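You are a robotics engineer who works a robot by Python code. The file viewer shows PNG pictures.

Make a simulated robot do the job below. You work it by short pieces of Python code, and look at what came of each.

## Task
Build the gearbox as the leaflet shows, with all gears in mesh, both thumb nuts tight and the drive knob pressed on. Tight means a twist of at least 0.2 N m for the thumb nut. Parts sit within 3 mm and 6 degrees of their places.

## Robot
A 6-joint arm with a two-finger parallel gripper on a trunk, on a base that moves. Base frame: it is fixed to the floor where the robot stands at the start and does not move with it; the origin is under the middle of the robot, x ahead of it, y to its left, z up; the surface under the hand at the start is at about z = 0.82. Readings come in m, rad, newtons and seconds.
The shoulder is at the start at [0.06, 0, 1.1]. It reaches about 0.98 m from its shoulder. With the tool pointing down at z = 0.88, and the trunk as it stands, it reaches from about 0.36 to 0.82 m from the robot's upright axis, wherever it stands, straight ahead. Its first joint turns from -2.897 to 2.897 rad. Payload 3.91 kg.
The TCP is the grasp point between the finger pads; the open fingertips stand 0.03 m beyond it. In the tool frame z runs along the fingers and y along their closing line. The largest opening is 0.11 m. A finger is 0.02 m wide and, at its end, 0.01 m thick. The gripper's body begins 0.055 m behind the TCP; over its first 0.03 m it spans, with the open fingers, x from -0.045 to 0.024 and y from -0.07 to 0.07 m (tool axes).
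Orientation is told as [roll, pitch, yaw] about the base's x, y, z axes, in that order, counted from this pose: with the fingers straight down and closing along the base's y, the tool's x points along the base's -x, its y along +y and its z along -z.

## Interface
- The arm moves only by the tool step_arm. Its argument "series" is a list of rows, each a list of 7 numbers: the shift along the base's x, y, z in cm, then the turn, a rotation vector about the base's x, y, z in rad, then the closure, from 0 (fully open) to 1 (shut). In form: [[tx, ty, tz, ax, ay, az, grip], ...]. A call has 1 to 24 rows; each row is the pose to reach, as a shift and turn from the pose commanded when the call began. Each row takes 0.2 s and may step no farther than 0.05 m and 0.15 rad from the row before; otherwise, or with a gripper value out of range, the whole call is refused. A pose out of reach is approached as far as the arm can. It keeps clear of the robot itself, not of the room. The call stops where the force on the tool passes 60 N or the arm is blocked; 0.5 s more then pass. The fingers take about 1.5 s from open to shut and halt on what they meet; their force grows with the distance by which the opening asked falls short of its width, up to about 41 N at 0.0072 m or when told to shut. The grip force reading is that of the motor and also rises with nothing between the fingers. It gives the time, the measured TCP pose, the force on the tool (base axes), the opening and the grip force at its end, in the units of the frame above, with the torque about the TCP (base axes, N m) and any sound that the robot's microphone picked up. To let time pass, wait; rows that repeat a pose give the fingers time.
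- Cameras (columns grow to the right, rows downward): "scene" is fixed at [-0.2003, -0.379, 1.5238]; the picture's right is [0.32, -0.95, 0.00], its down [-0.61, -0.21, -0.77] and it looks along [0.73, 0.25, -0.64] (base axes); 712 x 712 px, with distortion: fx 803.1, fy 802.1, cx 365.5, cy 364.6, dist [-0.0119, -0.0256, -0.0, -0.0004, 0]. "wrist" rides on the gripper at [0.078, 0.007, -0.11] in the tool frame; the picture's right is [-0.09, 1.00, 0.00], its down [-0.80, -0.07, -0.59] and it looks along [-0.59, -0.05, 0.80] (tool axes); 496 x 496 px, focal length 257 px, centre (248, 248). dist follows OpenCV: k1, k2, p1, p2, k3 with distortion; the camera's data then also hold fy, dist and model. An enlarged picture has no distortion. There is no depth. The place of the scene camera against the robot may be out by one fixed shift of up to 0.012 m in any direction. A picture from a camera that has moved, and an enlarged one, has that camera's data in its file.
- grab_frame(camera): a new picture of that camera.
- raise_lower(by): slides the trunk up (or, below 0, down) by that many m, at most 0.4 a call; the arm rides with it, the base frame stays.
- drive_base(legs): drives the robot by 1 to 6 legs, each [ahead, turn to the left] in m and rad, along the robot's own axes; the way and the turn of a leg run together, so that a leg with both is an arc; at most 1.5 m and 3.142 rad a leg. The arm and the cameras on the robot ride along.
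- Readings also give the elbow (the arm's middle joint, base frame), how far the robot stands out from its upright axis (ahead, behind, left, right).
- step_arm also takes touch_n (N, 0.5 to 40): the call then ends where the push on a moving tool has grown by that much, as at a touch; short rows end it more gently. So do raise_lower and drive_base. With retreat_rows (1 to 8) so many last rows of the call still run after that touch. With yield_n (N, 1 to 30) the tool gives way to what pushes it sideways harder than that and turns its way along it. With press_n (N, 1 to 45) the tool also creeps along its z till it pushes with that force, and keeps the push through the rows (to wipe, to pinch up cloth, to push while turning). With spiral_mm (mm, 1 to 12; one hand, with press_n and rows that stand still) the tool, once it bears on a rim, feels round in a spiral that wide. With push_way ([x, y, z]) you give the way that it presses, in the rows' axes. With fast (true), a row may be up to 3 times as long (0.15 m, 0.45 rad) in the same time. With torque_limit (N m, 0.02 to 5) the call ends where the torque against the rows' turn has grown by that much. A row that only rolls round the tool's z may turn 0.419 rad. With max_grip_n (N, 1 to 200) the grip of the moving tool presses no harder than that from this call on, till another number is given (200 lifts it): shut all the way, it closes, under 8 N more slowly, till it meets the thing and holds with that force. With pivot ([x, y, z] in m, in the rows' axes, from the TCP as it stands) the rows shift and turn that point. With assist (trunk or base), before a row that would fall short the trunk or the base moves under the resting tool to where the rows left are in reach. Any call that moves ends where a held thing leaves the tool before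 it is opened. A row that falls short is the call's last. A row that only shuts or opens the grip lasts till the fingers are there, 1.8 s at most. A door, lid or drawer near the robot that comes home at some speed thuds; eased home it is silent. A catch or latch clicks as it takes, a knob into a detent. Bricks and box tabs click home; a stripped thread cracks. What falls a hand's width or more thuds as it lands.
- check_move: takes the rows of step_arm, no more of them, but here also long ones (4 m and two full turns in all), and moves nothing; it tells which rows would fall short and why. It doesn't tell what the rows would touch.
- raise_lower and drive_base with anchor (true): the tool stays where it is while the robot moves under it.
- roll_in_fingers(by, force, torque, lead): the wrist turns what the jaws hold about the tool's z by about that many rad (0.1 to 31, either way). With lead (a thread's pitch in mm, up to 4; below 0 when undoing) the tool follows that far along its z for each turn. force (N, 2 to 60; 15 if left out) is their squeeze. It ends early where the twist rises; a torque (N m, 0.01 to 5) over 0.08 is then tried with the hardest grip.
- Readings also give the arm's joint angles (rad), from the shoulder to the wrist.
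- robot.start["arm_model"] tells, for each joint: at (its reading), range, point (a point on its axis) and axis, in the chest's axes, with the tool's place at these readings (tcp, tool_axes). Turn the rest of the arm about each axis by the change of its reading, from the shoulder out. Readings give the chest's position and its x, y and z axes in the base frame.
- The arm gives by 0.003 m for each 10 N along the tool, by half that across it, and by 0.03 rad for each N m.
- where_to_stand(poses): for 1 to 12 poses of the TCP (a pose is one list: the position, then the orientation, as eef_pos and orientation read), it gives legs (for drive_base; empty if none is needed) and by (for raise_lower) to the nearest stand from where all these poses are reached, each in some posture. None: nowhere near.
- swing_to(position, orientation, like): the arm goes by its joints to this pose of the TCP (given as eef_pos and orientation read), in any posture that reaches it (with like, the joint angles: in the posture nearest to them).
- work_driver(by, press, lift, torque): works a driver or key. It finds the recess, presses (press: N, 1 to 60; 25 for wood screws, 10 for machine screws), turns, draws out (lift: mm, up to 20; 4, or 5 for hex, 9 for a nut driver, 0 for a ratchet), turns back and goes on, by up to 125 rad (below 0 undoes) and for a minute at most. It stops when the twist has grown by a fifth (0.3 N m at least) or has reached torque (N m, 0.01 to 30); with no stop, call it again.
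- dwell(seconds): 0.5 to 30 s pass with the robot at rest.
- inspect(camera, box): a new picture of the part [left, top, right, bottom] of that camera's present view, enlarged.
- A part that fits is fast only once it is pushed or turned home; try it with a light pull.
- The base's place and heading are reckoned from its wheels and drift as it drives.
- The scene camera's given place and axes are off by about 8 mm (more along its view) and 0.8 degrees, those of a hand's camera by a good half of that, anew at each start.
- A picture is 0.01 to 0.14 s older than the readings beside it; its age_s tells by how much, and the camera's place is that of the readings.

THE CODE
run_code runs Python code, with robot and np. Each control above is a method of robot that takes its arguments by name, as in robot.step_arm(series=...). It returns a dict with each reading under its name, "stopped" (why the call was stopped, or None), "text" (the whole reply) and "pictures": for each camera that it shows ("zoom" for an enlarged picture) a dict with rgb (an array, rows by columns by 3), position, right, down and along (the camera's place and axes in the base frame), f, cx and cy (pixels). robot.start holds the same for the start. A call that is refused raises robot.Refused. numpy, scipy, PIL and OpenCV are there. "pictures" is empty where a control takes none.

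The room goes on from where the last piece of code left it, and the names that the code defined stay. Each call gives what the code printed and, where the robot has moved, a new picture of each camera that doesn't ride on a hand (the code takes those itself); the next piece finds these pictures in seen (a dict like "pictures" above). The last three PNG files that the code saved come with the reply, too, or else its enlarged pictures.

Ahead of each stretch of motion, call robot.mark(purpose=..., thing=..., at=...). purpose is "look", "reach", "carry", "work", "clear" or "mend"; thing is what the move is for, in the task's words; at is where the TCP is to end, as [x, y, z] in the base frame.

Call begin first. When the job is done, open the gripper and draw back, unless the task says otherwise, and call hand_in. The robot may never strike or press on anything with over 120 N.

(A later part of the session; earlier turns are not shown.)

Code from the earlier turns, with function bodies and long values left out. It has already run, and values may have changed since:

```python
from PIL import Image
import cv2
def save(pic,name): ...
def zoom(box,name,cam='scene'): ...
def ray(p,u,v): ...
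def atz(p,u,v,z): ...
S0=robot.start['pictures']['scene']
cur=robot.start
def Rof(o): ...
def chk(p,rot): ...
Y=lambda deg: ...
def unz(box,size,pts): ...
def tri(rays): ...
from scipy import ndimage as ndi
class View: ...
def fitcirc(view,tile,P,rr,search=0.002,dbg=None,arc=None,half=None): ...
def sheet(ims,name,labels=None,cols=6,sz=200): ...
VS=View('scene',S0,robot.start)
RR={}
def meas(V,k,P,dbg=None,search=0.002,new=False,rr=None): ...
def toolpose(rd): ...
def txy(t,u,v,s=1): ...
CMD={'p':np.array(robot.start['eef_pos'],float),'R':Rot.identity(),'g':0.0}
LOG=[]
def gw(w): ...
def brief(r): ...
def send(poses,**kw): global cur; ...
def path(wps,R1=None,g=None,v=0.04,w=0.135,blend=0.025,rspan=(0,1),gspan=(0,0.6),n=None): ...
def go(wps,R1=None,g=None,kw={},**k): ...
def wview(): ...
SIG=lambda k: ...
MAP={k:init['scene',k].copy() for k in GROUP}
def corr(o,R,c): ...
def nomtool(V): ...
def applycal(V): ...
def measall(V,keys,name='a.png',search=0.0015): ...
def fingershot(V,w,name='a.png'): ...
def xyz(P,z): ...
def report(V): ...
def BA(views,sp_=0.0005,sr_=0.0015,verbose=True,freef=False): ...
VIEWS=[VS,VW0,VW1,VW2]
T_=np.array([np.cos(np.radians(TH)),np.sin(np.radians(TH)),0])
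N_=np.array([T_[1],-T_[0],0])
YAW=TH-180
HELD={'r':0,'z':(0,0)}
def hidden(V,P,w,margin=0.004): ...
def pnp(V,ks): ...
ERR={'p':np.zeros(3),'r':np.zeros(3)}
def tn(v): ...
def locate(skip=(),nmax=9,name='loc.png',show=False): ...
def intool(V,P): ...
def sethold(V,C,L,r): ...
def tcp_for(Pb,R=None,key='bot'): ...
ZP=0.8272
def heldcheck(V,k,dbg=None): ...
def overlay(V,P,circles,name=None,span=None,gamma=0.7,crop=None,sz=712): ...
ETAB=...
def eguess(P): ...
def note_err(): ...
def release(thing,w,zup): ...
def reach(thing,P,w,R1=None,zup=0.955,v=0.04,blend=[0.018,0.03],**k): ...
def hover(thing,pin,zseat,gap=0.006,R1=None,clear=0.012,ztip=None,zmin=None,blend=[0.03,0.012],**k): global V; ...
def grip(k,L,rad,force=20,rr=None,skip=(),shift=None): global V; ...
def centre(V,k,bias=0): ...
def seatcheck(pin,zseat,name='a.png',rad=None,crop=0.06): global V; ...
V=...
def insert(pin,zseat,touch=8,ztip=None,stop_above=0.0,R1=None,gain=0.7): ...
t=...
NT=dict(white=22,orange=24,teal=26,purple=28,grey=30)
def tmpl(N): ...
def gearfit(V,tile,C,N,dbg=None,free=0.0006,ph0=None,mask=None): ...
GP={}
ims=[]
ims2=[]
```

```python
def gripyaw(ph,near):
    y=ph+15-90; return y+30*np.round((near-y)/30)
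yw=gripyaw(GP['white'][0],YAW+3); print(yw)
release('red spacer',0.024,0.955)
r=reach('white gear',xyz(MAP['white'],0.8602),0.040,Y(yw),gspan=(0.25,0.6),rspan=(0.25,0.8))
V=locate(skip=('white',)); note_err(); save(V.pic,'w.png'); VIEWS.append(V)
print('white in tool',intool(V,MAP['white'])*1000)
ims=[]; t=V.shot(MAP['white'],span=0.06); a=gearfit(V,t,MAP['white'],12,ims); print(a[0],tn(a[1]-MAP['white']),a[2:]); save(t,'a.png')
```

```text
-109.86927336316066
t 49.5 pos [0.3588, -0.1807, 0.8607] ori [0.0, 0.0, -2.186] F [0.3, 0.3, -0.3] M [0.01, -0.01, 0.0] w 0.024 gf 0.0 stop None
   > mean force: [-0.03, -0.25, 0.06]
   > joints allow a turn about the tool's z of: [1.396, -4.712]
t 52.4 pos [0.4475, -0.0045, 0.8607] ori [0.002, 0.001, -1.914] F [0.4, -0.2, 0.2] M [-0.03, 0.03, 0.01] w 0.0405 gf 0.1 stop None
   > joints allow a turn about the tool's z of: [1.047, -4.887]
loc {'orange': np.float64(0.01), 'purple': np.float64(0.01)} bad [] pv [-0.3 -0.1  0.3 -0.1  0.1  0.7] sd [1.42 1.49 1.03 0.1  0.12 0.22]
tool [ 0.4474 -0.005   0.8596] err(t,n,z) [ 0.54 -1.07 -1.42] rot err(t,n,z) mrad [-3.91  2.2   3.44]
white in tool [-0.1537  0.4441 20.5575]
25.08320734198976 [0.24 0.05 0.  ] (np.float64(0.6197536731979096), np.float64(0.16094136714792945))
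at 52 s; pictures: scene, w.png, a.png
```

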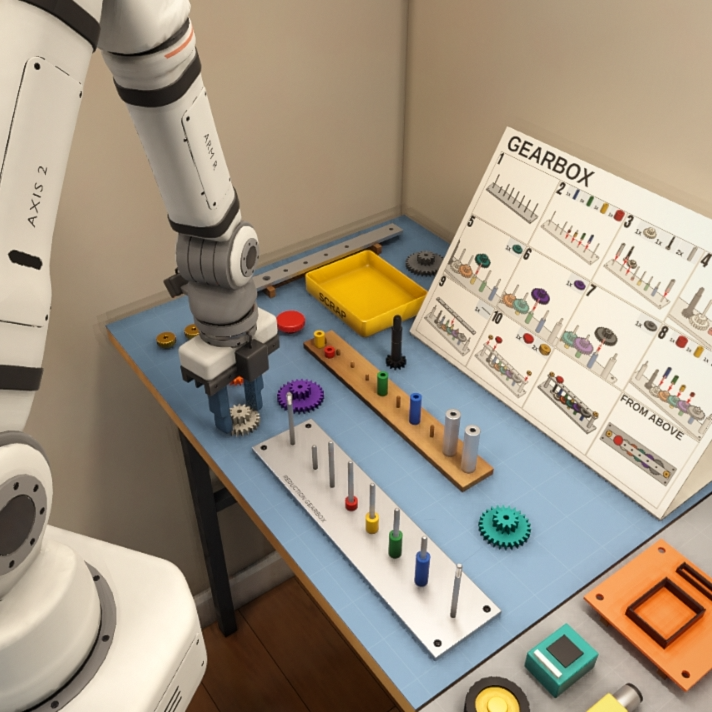

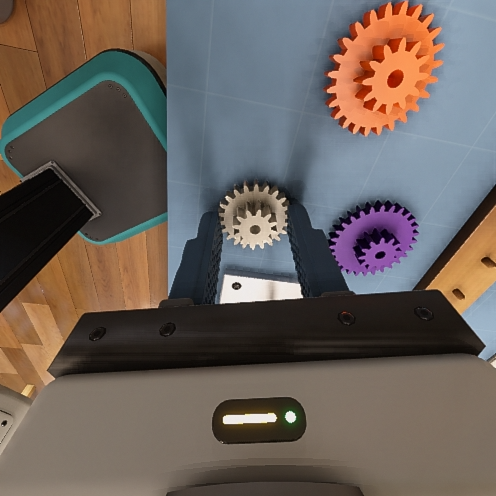

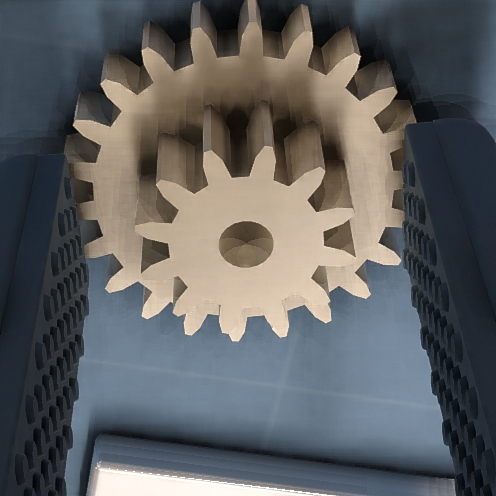

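```python
def toolyaw(V): 
    y=V.tool[1][:,1]; return np.degrees(np.arctan2(y[1],y[0]))-90
def heldgear(V,k,name=None):
    P=V.tool[0]+V.tool[1]@HELD['top']; ims=[]
    t=V.shot(P-[0,0,0.008],span=0.075); a=gearfit(V,t,P,12,ims); b=gearfit(V,t,P-[0,0,0.012],NT[k],ims)
    print('held pinion',round(a[0],2),tn(a[1]-P),np.round(a[2:],2),'wheel',round(b[0],2),tn(b[1]-P+[0,0,0.012]),np.round(b[2:],2),'tool yaw',round(toolyaw(V),2))
    HELD['ph']=(a[0]-toolyaw(V),b[0]-toolyaw(V))
    if name: sheet(ims,name,cols=2,sz=450)
t,d=grip('white',0.020,0.025)
heldgear(V,'white','b.png')
if 0.024<cur['width']<0.029 and abs(HELD['top'][1])<0.0005:
    B=hover('white gear','s1',ZP,clear=0.017,R1=Y(YAW))
    t,d=heldcheck(V,'white'); heldgear(V,'white'); save(V.pic,'w.png')
```

```text
t 53.5 pos [0.4469, -0.0061, 0.8609] ori [0.002, 0.001, -1.914] F [-1.2, -0.3, 0.3] M [0.0, 0.0, -0.03] w 0.0258 gf 17.5 stop None
   > mean force: [0.11, -0.11, 0.06]
   > joints allow a turn about the tool's z of: [1.047, -4.887]
loc {'orange': np.float64(0.01), 'purple': np.float64(0.01)} bad [] pv [-0.3 -0.1  0.2 -0.2 -0.   0.8] sd [1.42 1.49 1.02 0.1  0.12 0.22]
tool [ 0.4468 -0.0053  0.8602] err(t,n,z) [-0.02 -1.32 -0.87] rot err(t,n,z) mrad [-3.78  2.13  3.52]
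part moved [-1.11 -0.55  0.  ] r 3.37 0.98 0.013
held top in tool [-0.6021  0.0078 21.1023]
held pinion 24.88 [ 0.05 -0.02  0.  ] [0.63 0.16] wheel 14.2 [-0.05  0.08 -0.  ] [0.44 0.14] tool yaw -109.67
t 55.8 pos [0.3795, -0.1481, 0.9451] ori [-0.001, -0.004, -2.185] F [1.2, -0.7, -0.6] M [-0.03, 0.03, -0.01] w 0.0258 gf 17.4 stop None
   > joints allow a turn about the tool's z of: [1.222, -4.712]
loc {'pL': np.float64(0.02), 'pD': np.float64(0.12), 's3': np.float64(0.11), 'b1': np.float64(0.19), 't1': np.float64(0.07), 't2': np.float64(0.06), 'kLf': np.float64(0.1), 'kLn': np.float64(0.13)} bad [] pv [ 0.5 -0.2 -0.1  1.4  0.2 -0.2] sd [1.21 0.91 0.52 0.08 0.08 0.14]
tool [ 0.3809 -0.1487  0.9449] err(t,n,z) [ 0.15 -1.14 -0.47] rot err(t,n,z) mrad [-0.44 -4.37  1.86]
bottom - tip [-0.41 -0.81  6.62]
held moved [ 0. -0. -0.] r 3.35 1.38 0.013
held pinion 9.58 [ 0.09 -0.03  0.  ] [0.61 0.17] wheel 15.15 [-0.16 -0.05 -0.  ] [0.42 0.14] tool yaw -125.08
at 56 s; pictures: scene, b.png, w.png
```

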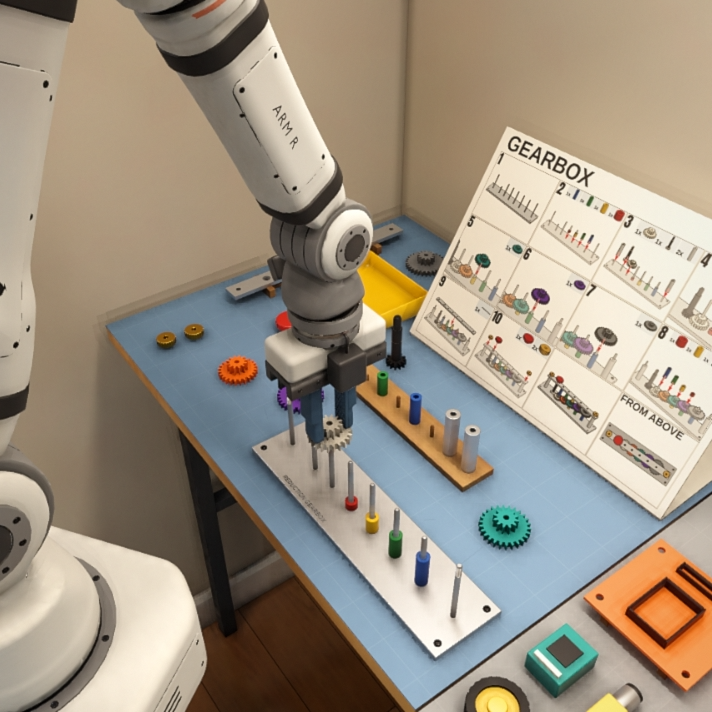

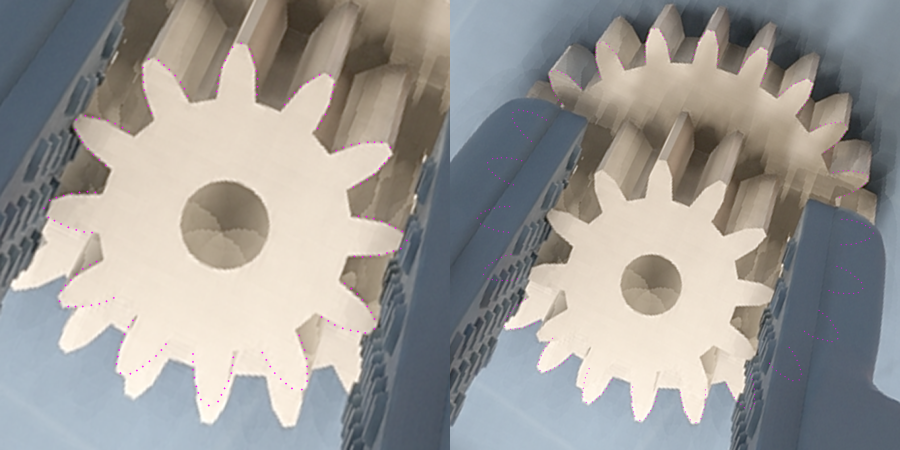

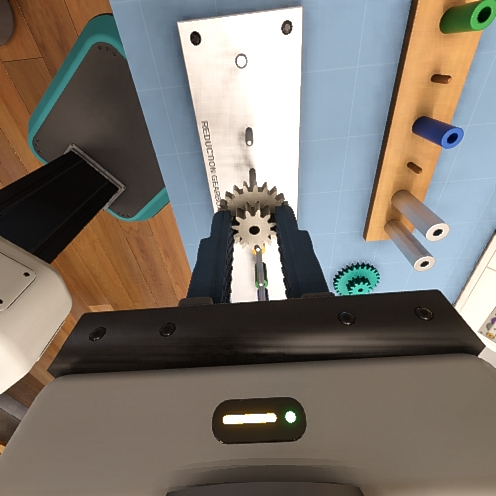

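```python
r=insert('s1',ZP)
e=seatcheck('s1',ZP,crop=0.08,rad=0.0238); heldgear(V,'white'); save(V.pic,'w.png')
# drive pinion on the table
ims=[]; Pp=MAP['pinion']; a=gearfit(VS,VS.tiles['pinion'],xyz(Pp,0.8271),12,ims,free=0.0012); print(a[0],tn(a[1]-xyz(Pp,0.8271)),a[2:])
t=VS.shot(xyz(Pp,0.85)); a=gearfit(VS,t,xyz(Pp,0.8271),12,ims,free=0.0021); print(a[0],tn(a[1]-xyz(Pp,0.8271)),a[2:])
a=gearfit(VS,t,xyz(Pp,0.8291),12,ims,free=0.0021); print(a[0],tn(a[1]-xyz(Pp,0.8291)),a[2:])
sheet(ims,'b.png',cols=3,sz=400)
```

```text
t 59.6 pos [0.3816, -0.1493, 0.8677] ori [0.002, 0.0, -2.185] F [-0.4, 1.0, 0.0] M [0.01, 0.06, 0.01] w 0.0258 gf 17.7 stop None
   > joints allow a turn about the tool's z of: [1.222, -4.712]
loc {'pL': np.float64(0.03), 'pD': np.float64(0.02), 'kLf': np.float64(0.16), 'kLn': np.float64(0.09)} bad [] pv [ 0.6 -0.1 -0.3 -0.7 -0.8 -0.3] sd [1.38 1.31 1.29 0.09 0.08 0.24]
tool [ 0.3815 -0.1491  0.8676] err(t,n,z) [-0.2  -1.02 -1.3 ] rot err(t,n,z) mrad [-4.39  1.26  1.54]
bottom - seat [-0.17  0.14 -0.7 ]
held pinion 9.38 [ 0.02 -0.03  0.  ] [0.57 0.16] wheel 14.99 [-0.01  0.04 -0.  ] [0.39 0.14] tool yaw -125.1
12.287315626959 [1.36 1.05 0.  ] (np.float64(0.5543877725911049), np.float64(0.14976098669676882))
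12.247952044308033 [1.5  1.12 0.  ] (np.float64(0.5502738817489128), np.float64(0.13887675782262388))
12.344801540931707 [-0.39 -0.46  0.  ] (np.float64(0.5477134757388862), np.float64(0.1273000661849383))
at 60 s; pictures: scene, a.png, w.png, b.png
```

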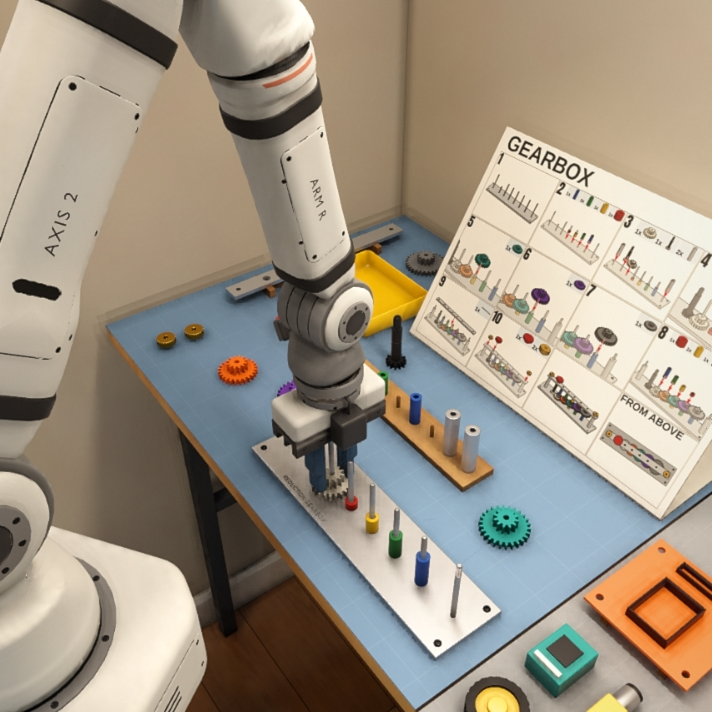

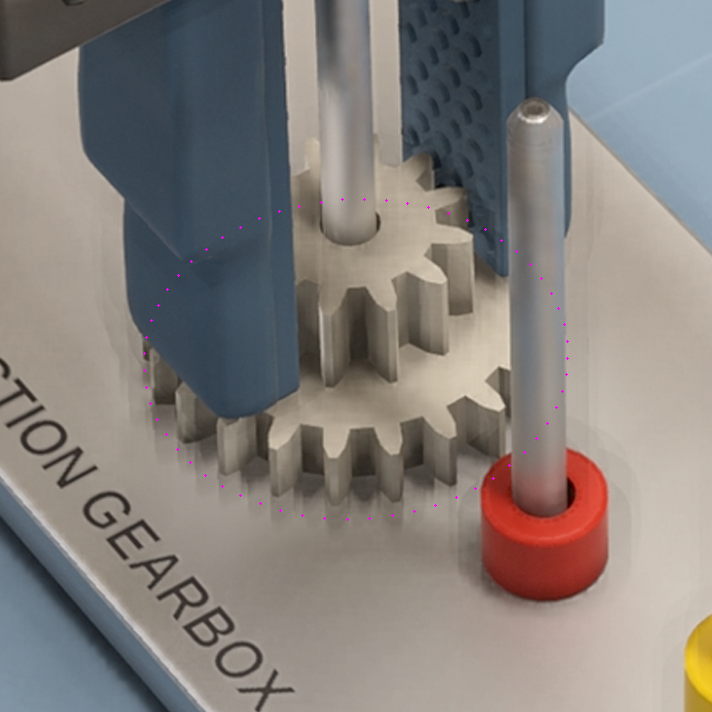

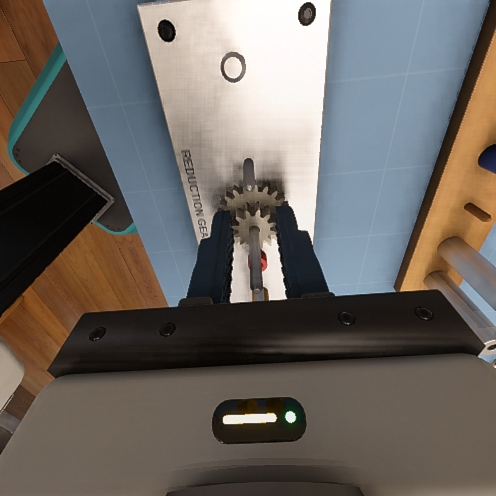

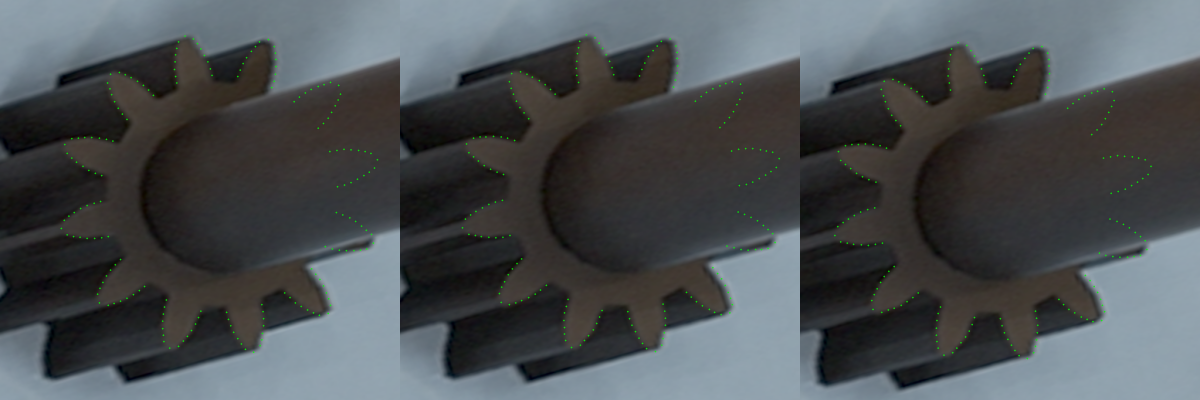

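```python
def toothover(V,C,N,ph,zs,crop=0.035,at=None,sz=712):
    P=at if at is not None else C
    t=V.shot(P); im=np.clip(255*(t['rgb']/255.)**0.6,0,255).astype(np.uint8)
    c=V.xy(P)*t['f']+[t['cx'],t['cy']]; h=crop/2/np.dot(P-V.o,V.R[:,2])*t['f']; s=sz/(2*h); o=c-h
    im=np.ascontiguousarray(cv2.warpAffine(im,np.array([[s,0,-o[0]*s+0.5*s-0.5],[0,s,-o[1]*s+0.5*s-0.5]]),(sz,sz),flags=cv2.INTER_CUBIC))
    zc,_=tmpl(N); zc=(zc[:,[5,6,14,13,12]]*np.exp(1j*np.radians(ph))).ravel()
    for z,col in zip(zs,[(255,0,255),(255,0,0),(255,255,0)]):
        for p in zc:
            q=(V.xy(np.array([C[0]+p.real,C[1]+p.imag,z]))*t['f']+[t['cx'],t['cy']]-o)*s-0.5
            cv2.circle(im,(int(round(q[0])),int(round(q[1]))),1,col,-1)
    return im
C=MAP['teal']; i1=toothover(VS,C,26,GP['teal'][1],[0.8271,0.8191],at=xyz(C,0.823)-[0.022,0,0])
C=V.tool[0]+V.tool[1]@HELD['top']; print(C); i2=toothover(VS,C,22,15.0,[C[2]-0.012,ZP],at=xyz(C,0.831)-[0.018,0.005,0])
sheet([i1,i2],'a.png',cols=2,sz=712)
```

```text
[ 0.3813 -0.1496  0.8465]
at 60 s; pictures: a.png
```

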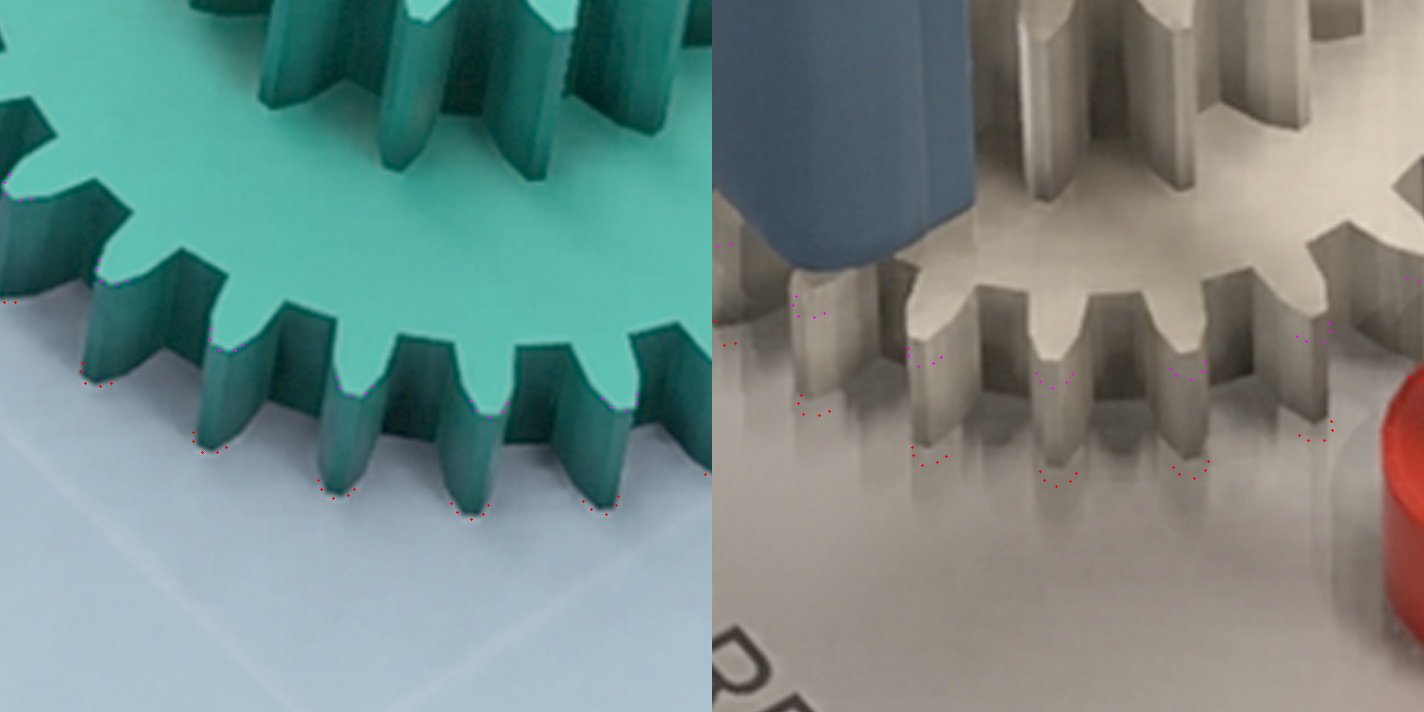

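```python
C=V.tool[0]+V.tool[1]@HELD['top']; ims=[]
ts=VS.shot(C); tw=V.shot(C-[0,0,0.008],span=0.075)
for dz,N in((0,12),(-0.012,22)):
    P=C+[0,0,dz]
    a=gearfit(VS,ts,P+[0,0,0.0015],N,ims,free=0.0015); b=gearfit(V,tw,P,N,ims)
    Q,e=tri([VS.ray(VS.xy(a[1])),V.ray(V.xy(b[1]))]); print(N,a[0],b[0],a[2],b[2],tn(Q-xyz(MAP['s1'],ZP)),np.array(e)*1000)
sheet(ims,'a.png',cols=4,sz=400)
pt,Rt=V.tool
t=VS.shot(C); im=np.clip(255*(t['rgb']/255.)**0.6,0,255).astype(np.uint8).copy()
for sg in(-1,1):
    for x in(-0.0097,0.0097):
        q=VS.xy(pt+Rt@np.array([x,sg*(cur['width']/2+0.00077),0.0298]))*t['f']+[t['cx'],t['cy']]; cv2.circle(im,(int(q[0]),int(q[1])),2,(255,0,0),-1)
Image.fromarray(im).save('b.png')
print(LOG[-1][1]['text'])
```

```text
12 9.457393948269745 9.492855758119022 0.4007925354780371 0.5750940596787769 [ 0.49  0.22 20.36] [0.1157 0.1157]
22 0.6544256486218463 15.01731964052882 0.2807171687264217 0.3870191117304163 [ 0.65 -0.05  8.53] [0.272 0.272]
time_s: 59.6
eef_pos: [0.3816, -0.1493, 0.8677]
orientation: [0.002, 0.0, -2.185]
contact_force: [-0.4, 1.0, 0.0]
moment: [0.01, 0.06, 0.01]
width: 0.0258
gripper_force: 17.7
joint angles: [0.435, 0.531, 0.0, 2.388, 0.002, 0.22, 1.751]
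elbow: [0.2717, -0.0975, 1.426]
joints allow a turn about the tool's z of: [1.222, -4.712]
trunk travel left (down, up): [-0.525, 0.085]
robot x, y, heading: [0.0009, -0.0006, 0.003]
stands out: [0.456, 0.26, 0.263, 0.263]
chest position: [-0.0004, -0.0005, 1.0999]
chest axes: [[1.0, 0.0, -0.0001], [0.0, 1.0, 0.0], [0.0001, 0.0, 1.0]]
at 60 s; pictures: a.png, b.png
```

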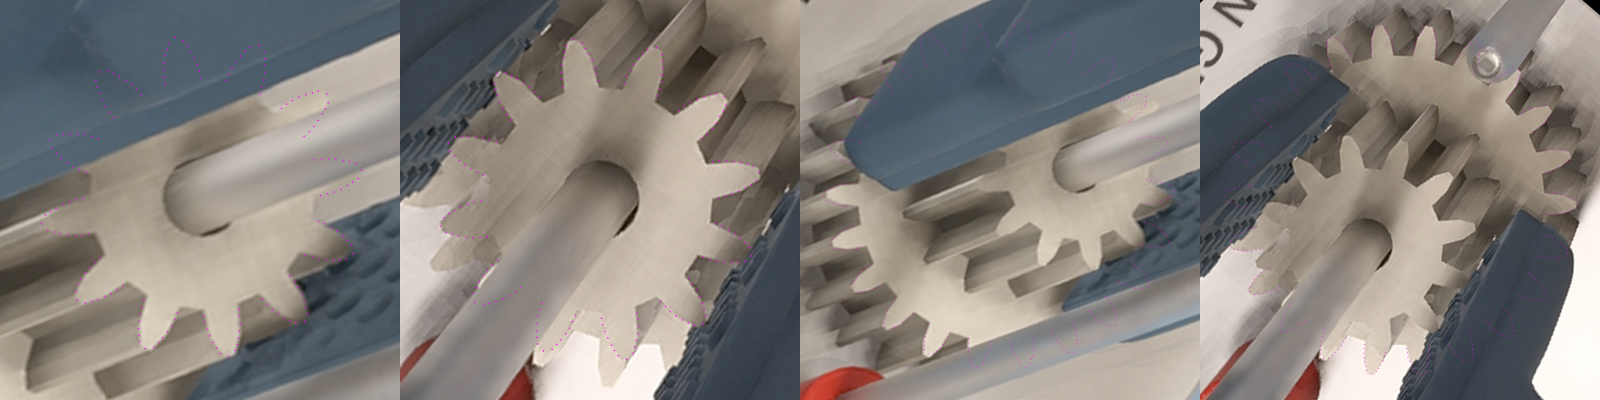

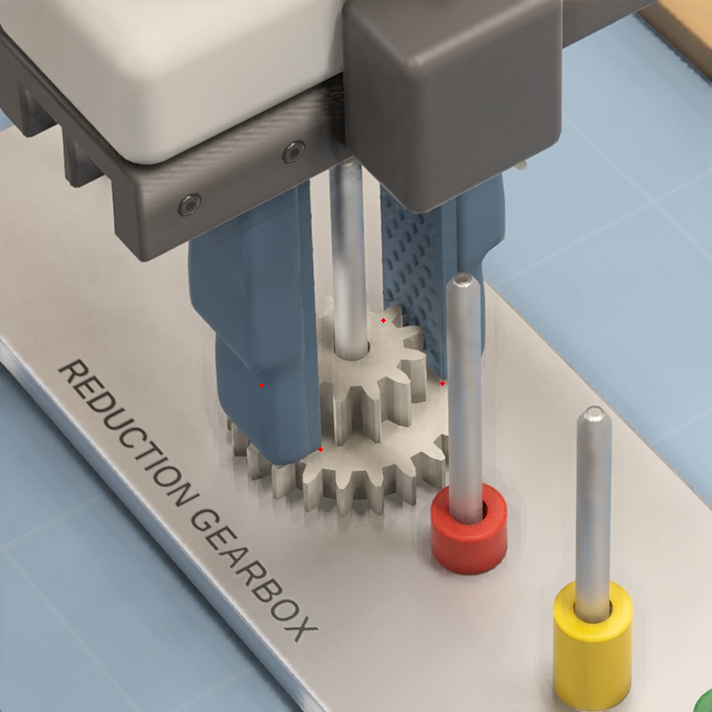

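```python
def sray(u,v):
    x=(u-S0['cx'])/S0['f']; y=(v-S0['cy'])/S0['fy']
    return cv2.undistortPoints(np.array([[[x,y]]],float),np.eye(3),np.array(S0['dist'],float))[0,0]
BL=VS.atz(sray(411.5,332),0.821); BR=VS.atz(sray(660,517),0.821); print('leaf bottom',tn(BL),tn(BR))
ul=(BL-BR)/np.linalg.norm(BL-BR); o,d=VS.ray(sray(506,127)); TL=o+d*((BL-o)@ul)/(d@ul); print('leaf top-left',tn(TL))
print('table far corner',tn(VS.atz(sray(403,214),0.8194)),'near-left',tn(VS.atz(sray(106,325),0.8194)))
for nm,uv in dict(trayN=(365,322),trayL=(306,273),trayF=(370,251),trayR=(427,290)).items(): print(nm,tn(VS.atz(sray(*uv),0.8414)))
release('white gear',0.034,0.955)
V=locate(); ims=[]
def placed_phase(V,pin,N,z,dbg=None,span=None):
    P=xyz(MAP[pin],z); t=V.shot(P,span=span or (2*N*0.001+0.012)); a=gearfit(V,t,P,N,dbg,free=0.0006)
    print(pin,N,'phase',round(a[0],2),'off',tn(a[1]-P),np.round(a[2:],2)); return a[0],a[1]
placed_phase(V,'s1',22,ZP+0.0078,ims); placed_phase(V,'s1',12,ZP+0.0198,ims)
r=reach('drive pinion',xyz(MAP['pinion'],0.886),0.028,Y(YAW-5),zup=0.955,blend=[0.018,0.018])
V=locate(); note_err(); save(V.pic,'w.png'); VIEWS.append(V)
C,rs,sc,rms=meas(V,'pinion',MAP['pinion'],ims,new=True); print(tn(C-MAP['pinion']),rs,sc,rms)
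print('pinion in tool',intool(V,MAP['pinion'])*1000)
a=gearfit(V,V.shot(xyz(MAP['pinion'],0.8287)),xyz(MAP['pinion'],0.8287),12,ims); print(a[0],tn(a[1]-xyz(MAP['pinion'],0.8287)),a[2:])
placed_phase(VS,'s1',22,ZP+0.0078,ims); placed_phase(VS,'s1',12,ZP+0.0198,ims)
sheet(ims,'a.png',cols=3,sz=330)
```

```text
leaf bottom [272.85 652.15 821.  ] [-144.57  662.69  821.  ]
leaf top-left [ 276.49  796.5  1083.57]
table far corner [545.33 852.64 819.4 ] near-left [541.56 313.82 819.4 ]
trayN [307.85 597.09 841.4 ]
trayL [458.85 598.41 841.4 ]
trayF [452.8  713.03 841.4 ]
trayR [317.85 716.2  841.4 ]
t 60.1 pos [0.3818, -0.1493, 0.8675] ori [0.002, 0.0, -2.185] F [0.4, -0.4, -0.4] M [0.0, 0.01, -0.01] w 0.0338 gf 0.0 stop None
   > mean force: [-0.38, -0.23, -0.29]
   > joints allow a turn about the tool's z of: [1.222, -4.712]
loc {'pL': np.float64(0.03), 'pD': np.float64(0.02), 'kLf': np.float64(0.15), 'kLn': np.float64(0.09)} bad [] pv [ 0.6 -0.2 -0.3 -0.6 -0.8 -0.4] sd [1.38 1.31 1.29 0.09 0.08 0.24]
tool [ 0.3817 -0.1492  0.8674] err(t,n,z) [-0.1  -0.81 -1.54] rot err(t,n,z) mrad [-4.15  1.13  1.56]
s1 22 phase 15.05 off [0.33 0.18 0.  ] [0.42 0.15]
s1 12 phase 9.55 off [0.39 0.2  0.  ] [0.55 0.16]
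t 63.2 pos [0.6164, -0.1529, 0.8858] ori [0.001, 0.001, -2.267] F [0.4, -0.6, -0.6] M [-0.02, 0.01, -0.01] w 0.0284 gf 0.1 stop None
   > joints allow a turn about the tool's z of: [0.873, -4.887]
loc {'y1': np.float64(0.1), 'r1': np.float64(0.07), 'purple': np.float64(0.06)} bad [] pv [-0.1 -0.6  4.9  1.   0.3 -0.1] sd [1.48 1.46 1.41 0.24 0.16 0.37]
tool [ 0.6171 -0.1515  0.8848] err(t,n,z) [ 0.6  -1.35 -1.9 ] rot err(t,n,z) mrad [-4.18  1.35 10.31]
[0.92 0.06 0.  ] [np.float64(0.0032966540969894026)] 0.9246308399039295 2.1278101109082883e-05
pinion in tool [  0.1892   0.8914 -12.7419]
12.509416838228333 [0.89 0.13 0.  ] (np.float64(0.5458673244932288), np.float64(0.15864936957089576))
s1 22 phase 15.26 off [0.38 0.44 0.  ] [0.55 0.17]
s1 12 phase 9.9 off [0.2 0.3 0. ] [0.67 0.19]
at 63 s; pictures: scene, w.png, a.png
```

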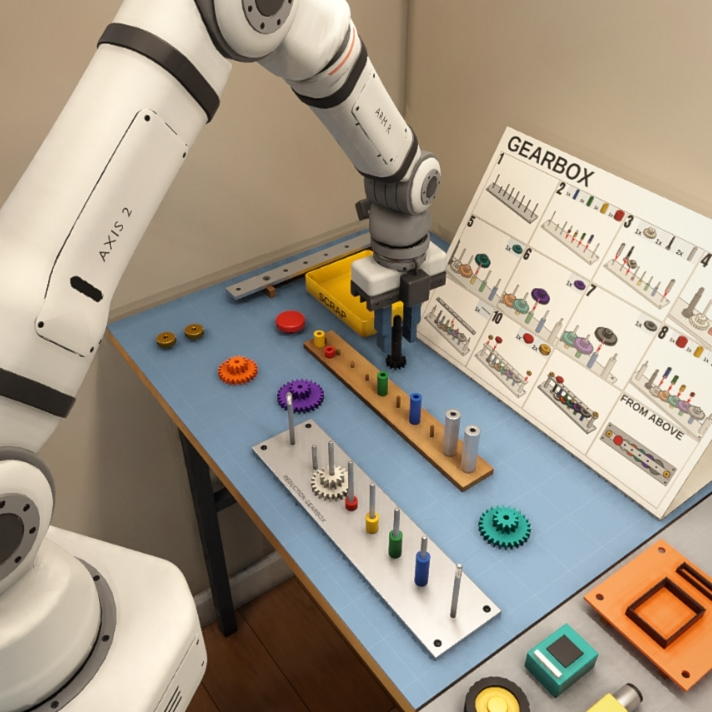

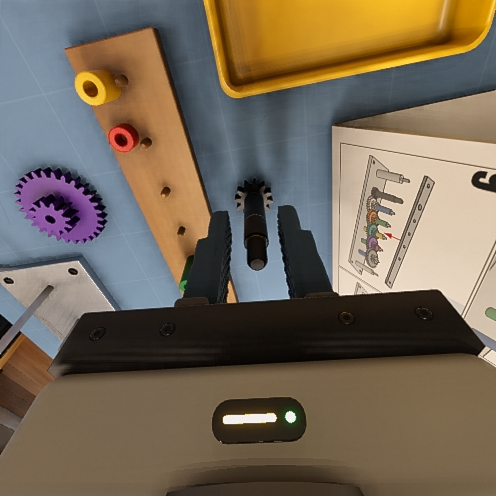

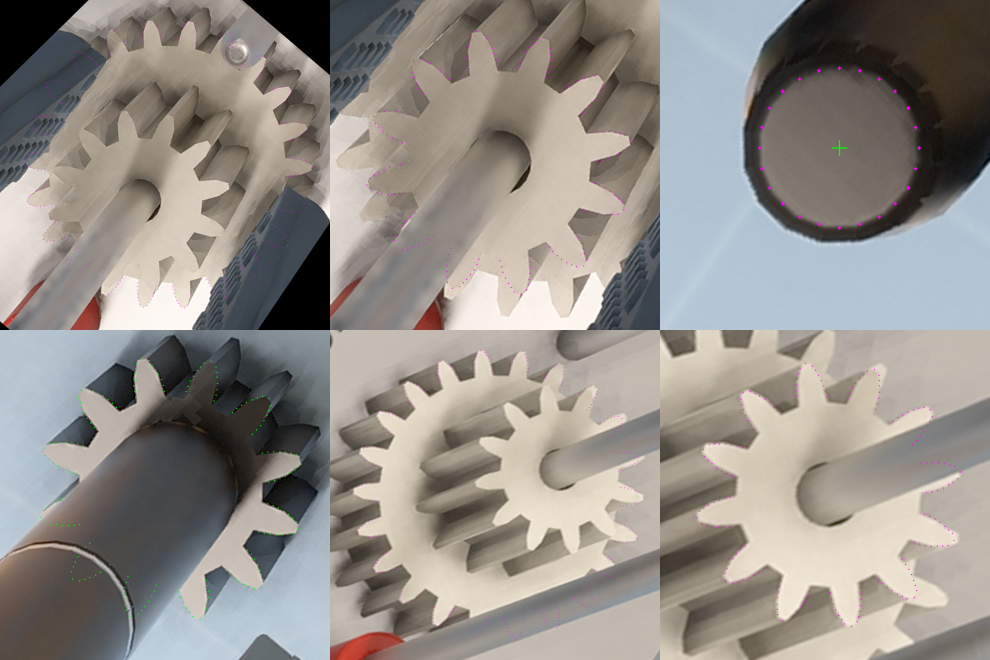

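```python
def rescan(keys,name=None,update=True,thr=0.00012):
    ims=[]
    for k in keys:
        ref=VS.atz(VS.obs[k]['xy'],MAP[k][2]); t=VS.shot(MAP[k]); C,rs,sc,rms=fitcirc(VS,t,ref+SHIFT.get(k,0),RR[k],0.002,ims)
        d=C-ref; ok=sc>0.5*VS.obs[k]['sc']+0.15 and rms<0.00007
        print(k,tn(d)[:2],round(sc,2),round(rms*1000,3),'' if ok else 'X',end=' | ')
        if update and ok and np.linalg.norm(d-SHIFT.get(k,0))>thr:
            MAP[k]=MAP[k]+d-SHIFT.get(k,0); SHIFT[k]=d
    print()
    if name: sheet(ims,name,keys,cols=7,sz=150)
SHIFT={}
rescan(['y1','r1','g1','b1','t1','t2','purple','orange','teal','n1','n2','s3','s5','pL','pR','kLn','kRf'],'a.png',update=False)
```

```text
y1 [-0.36  0.16] 0.67 0.027  | r1 [-0.33  0.17] 0.7 0.027  | g1 [-0.35  0.14] 0.89 0.017  | b1 [-0.37  0.12] 0.74 0.017  | t1 [-0.34  0.12] 0.92 0.048  | t2 [-0.35  0.1 ] 0.96 0.046  | purple [-0. -0.] 0.89 0.012  | orange [-0. -0.] 0.73 0.016  | teal [ 0.01 -0.01] 1.2 0.016  | n1 [-0.02 -0.  ] 0.65 0.048  | n2 [-0.01 -0.  ] 0.67 0.049  | s3 [0. 0.] 0.62 0.021  | s5 [-0. -0.] 0.64 0.029  | pL [0. 0.] 0.6 0.02  | pR [ 0.   -0.01] 0.9 0.012  | kLn [0.02 0.02] 1.14 0.062  | kRf [ 0.   -0.01] 1.41 0.054  |
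at 63 s; pictures: a.png
```

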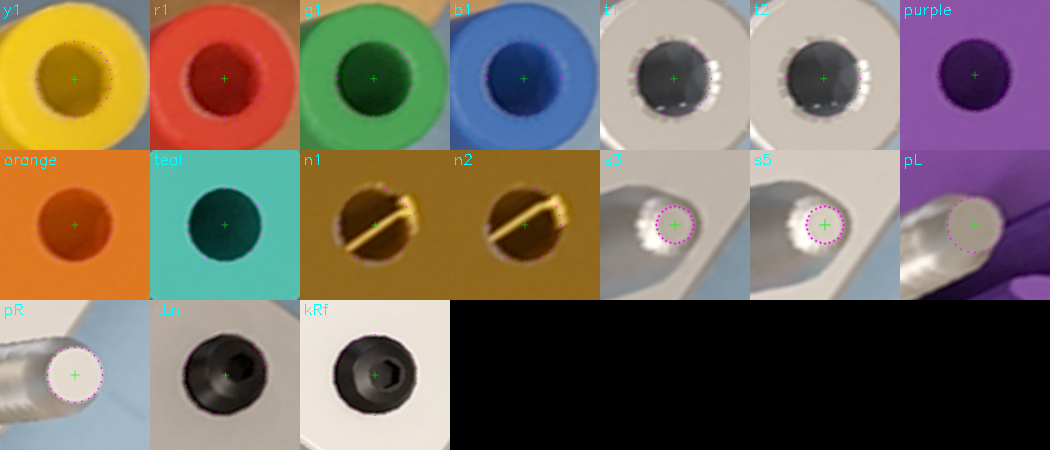

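```python
rescan(['y1','r1','g1','b1','t1','t2'])
V=locate(); print('pinion in tool',intool(V,MAP['pinion'])*1000)
C,rs,sc,rms=meas(V,'pinion',MAP['pinion'],new=True); print(tn(C-MAP['pinion']),rs,sc,rms)
RR['pinion']=[(0.0031,0.0035)]
t,d=grip('pinion',0.8976-0.8193,0.014,force=25,shift=centre(V,'pinion'))
def fit2(V,P,N,dbg=None,free=0.0015):
    """gear face seen by both cameras -> 3D centre, phases"""
    sp_=2*N*0.001+0.012
    b=gearfit(V,V.shot(P,span=sp_),P,N,dbg,free=0.0009); a=gearfit(VS,VS.shot(P),b[1],N,dbg,free=free)
    Q,e=tri([VS.ray(VS.xy(a[1])),V.ray(V.xy(b[1]))])
    print('N',N,'phase scene/wrist',round(a[0],2),round(b[0],2),'score',round(a[2],2),round(b[2],2),'Q-P',tn(Q-P),'miss',round(e[0]*2000,2))
    return Q,b[0],a[0],e[0]*2
ims=[d]; P=V.tool[0]+V.tool[1]@HELD['bot']+[0,0,0.0094]; Q,ph,_,_=fit2(V,P,12,ims); sheet(ims,'a.png',cols=3,sz=330); print(Q)
```

```text
y1 [-0.36  0.16] 0.67 0.028  | r1 [-0.33  0.17] 0.7 0.025  | g1 [-0.35  0.14] 0.89 0.017  | b1 [-0.37  0.11] 0.74 0.019  | t1 [-0.34  0.12] 0.92 0.047  | t2 [-0.35  0.1 ] 0.96 0.046  | 
loc {'y1': np.float64(0.1), 'r1': np.float64(0.03), 'purple': np.float64(0.03)} bad [] pv [-0.1 -0.5  1.3  0.6 -0.1 -0.2] sd [1.48 1.44 1.09 0.22 0.14 0.36]
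tool [ 0.6167 -0.1519  0.8847] err(t,n,z) [ 0.04 -1.49 -2.01] rot err(t,n,z) mrad [-4.14  1.28  6.76]
pinion in tool [  0.7598   0.9925 -12.8484]
[ 0.45 -0.07  0.  ] [np.float64(0.0032889583128584863)] 0.8988330904754479 1.8766959047236747e-05
t 64.4 pos [0.6168, -0.1522, 0.8854] ori [0.0, -0.001, -2.273] F [-0.1, -0.3, 1.2] M [0.01, 0.01, 0.02] w 0.0129 gf 22.9 stop None
   > joints allow a turn about the tool's z of: [0.873, -4.887]
loc {'y1': np.float64(0.08), 'r1': np.float64(0.03), 'purple': np.float64(0.02), 'kLf': np.float64(0.11)} bad [] pv [-0.3 -0.5  0.6  0.5 -0.4 -0.6] sd [1.49 1.43 1.01 0.22 0.14 0.36]
tool [ 0.6176 -0.152   0.8851] err(t,n,z) [-0.21 -1.64 -1.68] rot err(t,n,z) mrad [-3.98 -0.33  0.29]
part moved [0.61 0.06 0.  ] r 3.3 1.06 0.022
held top in tool [  0.8755   0.1791 -12.5187]
N 12 phase scene/wrist 12.4 12.89 score 0.51 0.48 Q-P [-0.35  0.13 -0.23] miss 0.08
[ 0.6182 -0.1518  0.8285]
at 64 s; pictures: scene, a.png
```

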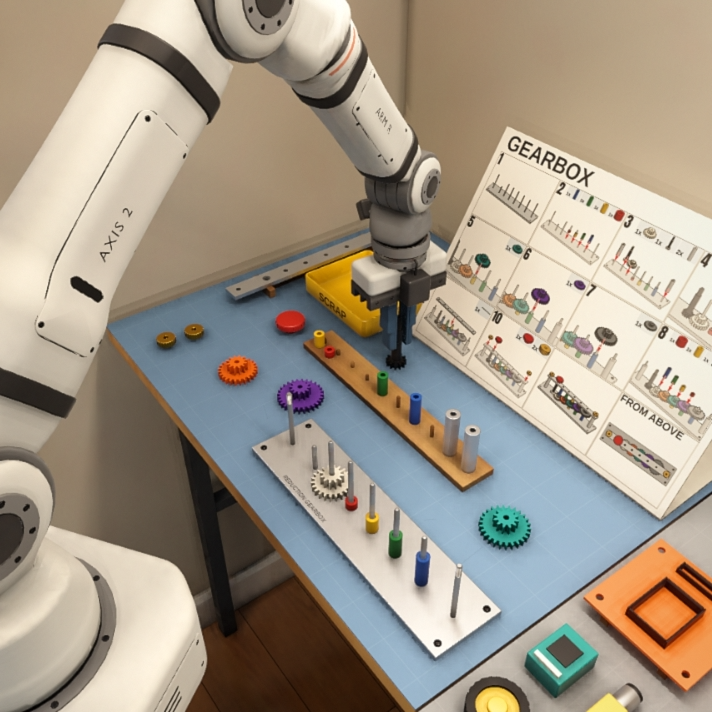

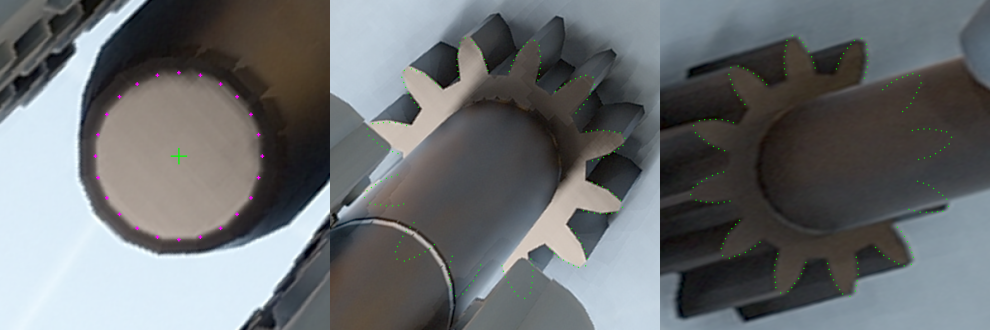

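```python
def wrap(a,p): return (a+p/2)%p-p/2
def meshphase(A,pa,Na,B,Nb):
    th=np.degrees(np.arctan2(B[1]-A[1],B[0]-A[0])); da=wrap(pa+180/Na-th,360/Na)
    return (th+180-da*Na/Nb)%(360/Nb)
HELD['bot']=intool(V,Q-[0,0,0.0091]); HELD['ph']=12.6-toolyaw(V)
A=MAP['s1']+0.0003*T_+0.00025*N_
want=meshphase(A,15.15,22,MAP['pD'],12); yw=YAW+wrap(want-HELD['ph']-YAW,30); print(want,yw)
B=hover('drive pinion','pD',ZP,clear=0.017,R1=Y(yw))
ims=[]; Q,ph,phs,miss=fit2(V,B+[0,0,0.0091],12,ims); t,d=heldcheck(V,'pinion',ims)
pw,A=placed_phase(V,'s1',22,ZP+0.0078,ims)
sheet(ims,'a.png',cols=4,sz=330); save(V.pic,'w.png'); print('want',meshphase(A,pw,22,MAP['pD'],12))
```

```text
23.647034025884267 -119.12406141922685
t 66.9 pos [0.3972, -0.1228, 0.9336] ori [0.001, -0.002, -2.082] F [0.0, -0.1, -0.4] M [0.02, -0.01, 0.0] w 0.0129 gf 22.7 stop None
   > joints allow a turn about the tool's z of: [1.222, -4.712]
loc {'pL': np.float64(0.0), 'g1': np.float64(0.02), 'b1': np.float64(0.03), 'kLn': np.float64(0.04), 'kLf': np.float64(0.03)} bad [] pv [-0.2 -0.4 -0.5 -0.  -0.2  0.5] sd [1.23 1.35 0.81 0.09 0.11 0.3 ]
tool [ 0.399  -0.1234  0.9341] err(t,n,z) [-1.76 -1.24 -1.54] rot err(t,n,z) mrad [-2.38  0.09 -0.74]
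bottom - tip [-1.95 -0.4   5.13]
N 12 phase scene/wrist 23.17 23.56 score 0.47 0.44 Q-P [-0.04 -0.09 -0.23] miss 0.03
held moved [-0.    0.01  0.  ] r 3.29 0.95 0.026
s1 22 phase 14.88 off [0.18 0.19 0.  ] [0.21 0.11]
want 23.850300183549564
at 67 s; pictures: scene, a.png, w.png
```

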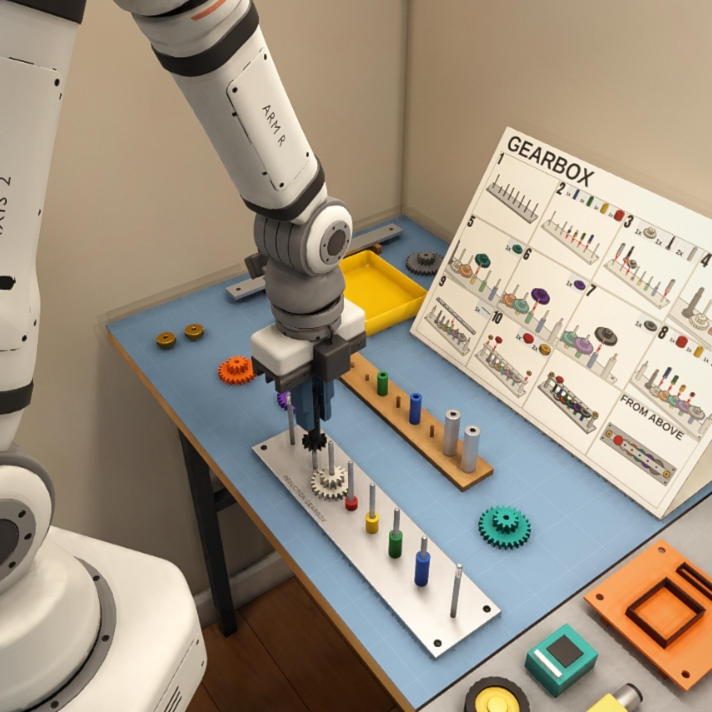

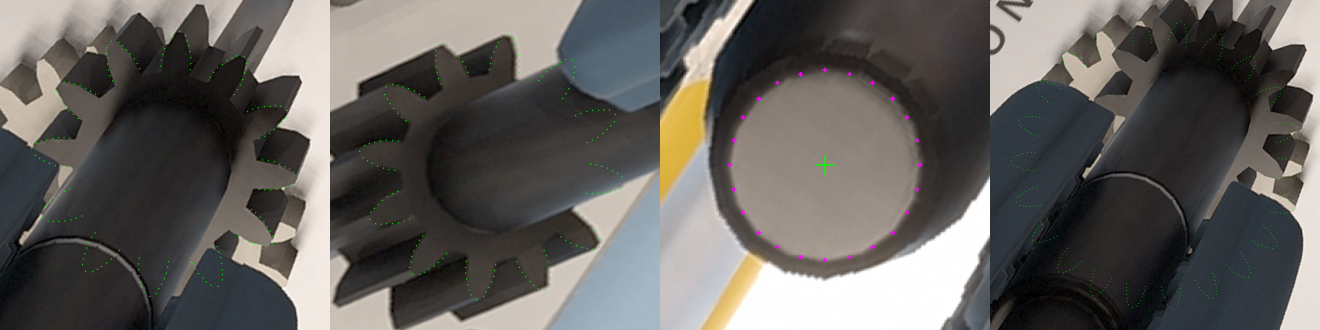

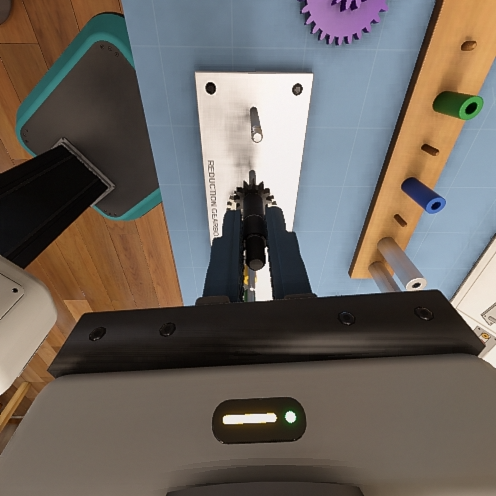

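```python
HELD['bot']=intool(V,Q-[0,0,0.0091])
r=insert('pD',ZP,touch=7,gain=0.5,stop_above=-0.0002)
e=seatcheck('pD',ZP,crop=0.07,rad=0.0138); save(V.pic,'w.png')
ims=[]; B=V.tool[0]+V.tool[1]@HELD['bot']; Q,ph,phs,miss=fit2(V,B+[0,0,0.0091],12,ims); print(tn(Q-xyz(MAP['pD'],ZP)))
sheet(ims,'b.png',cols=4,sz=400)
```

```text
t 69.5 pos [0.4004, -0.121, 0.8938] ori [0.001, -0.002, -2.082] F [0.0, 1.3, -0.3] M [-0.02, 0.03, 0.03] w 0.0129 gf 23.5 stop None
   > joints allow a turn about the tool's z of: [1.222, -4.712]
loc {'pL': np.float64(0.01), 'b1': np.float64(0.02), 'kLn': np.float64(0.15), 'kLf': np.float64(0.04)} bad [] pv [ 0.2  0.  -0.   0.3 -1.3 -0.2] sd [1.25 1.39 0.95 0.07 0.14 0.29]
tool [ 0.401  -0.1218  0.8937] err(t,n,z) [-0.34 -0.77 -0.48] rot err(t,n,z) mrad [-1.63 -0.48 -1.47]
bottom - seat [0.45 0.14 0.58]
N 12 phase scene/wrist 23.43 23.56 score 0.42 0.38 Q-P [-0.13  0.14 -0.25] miss 0.04
[0.32 0.27 9.43]
at 70 s; pictures: scene, a.png, w.png, b.png
```

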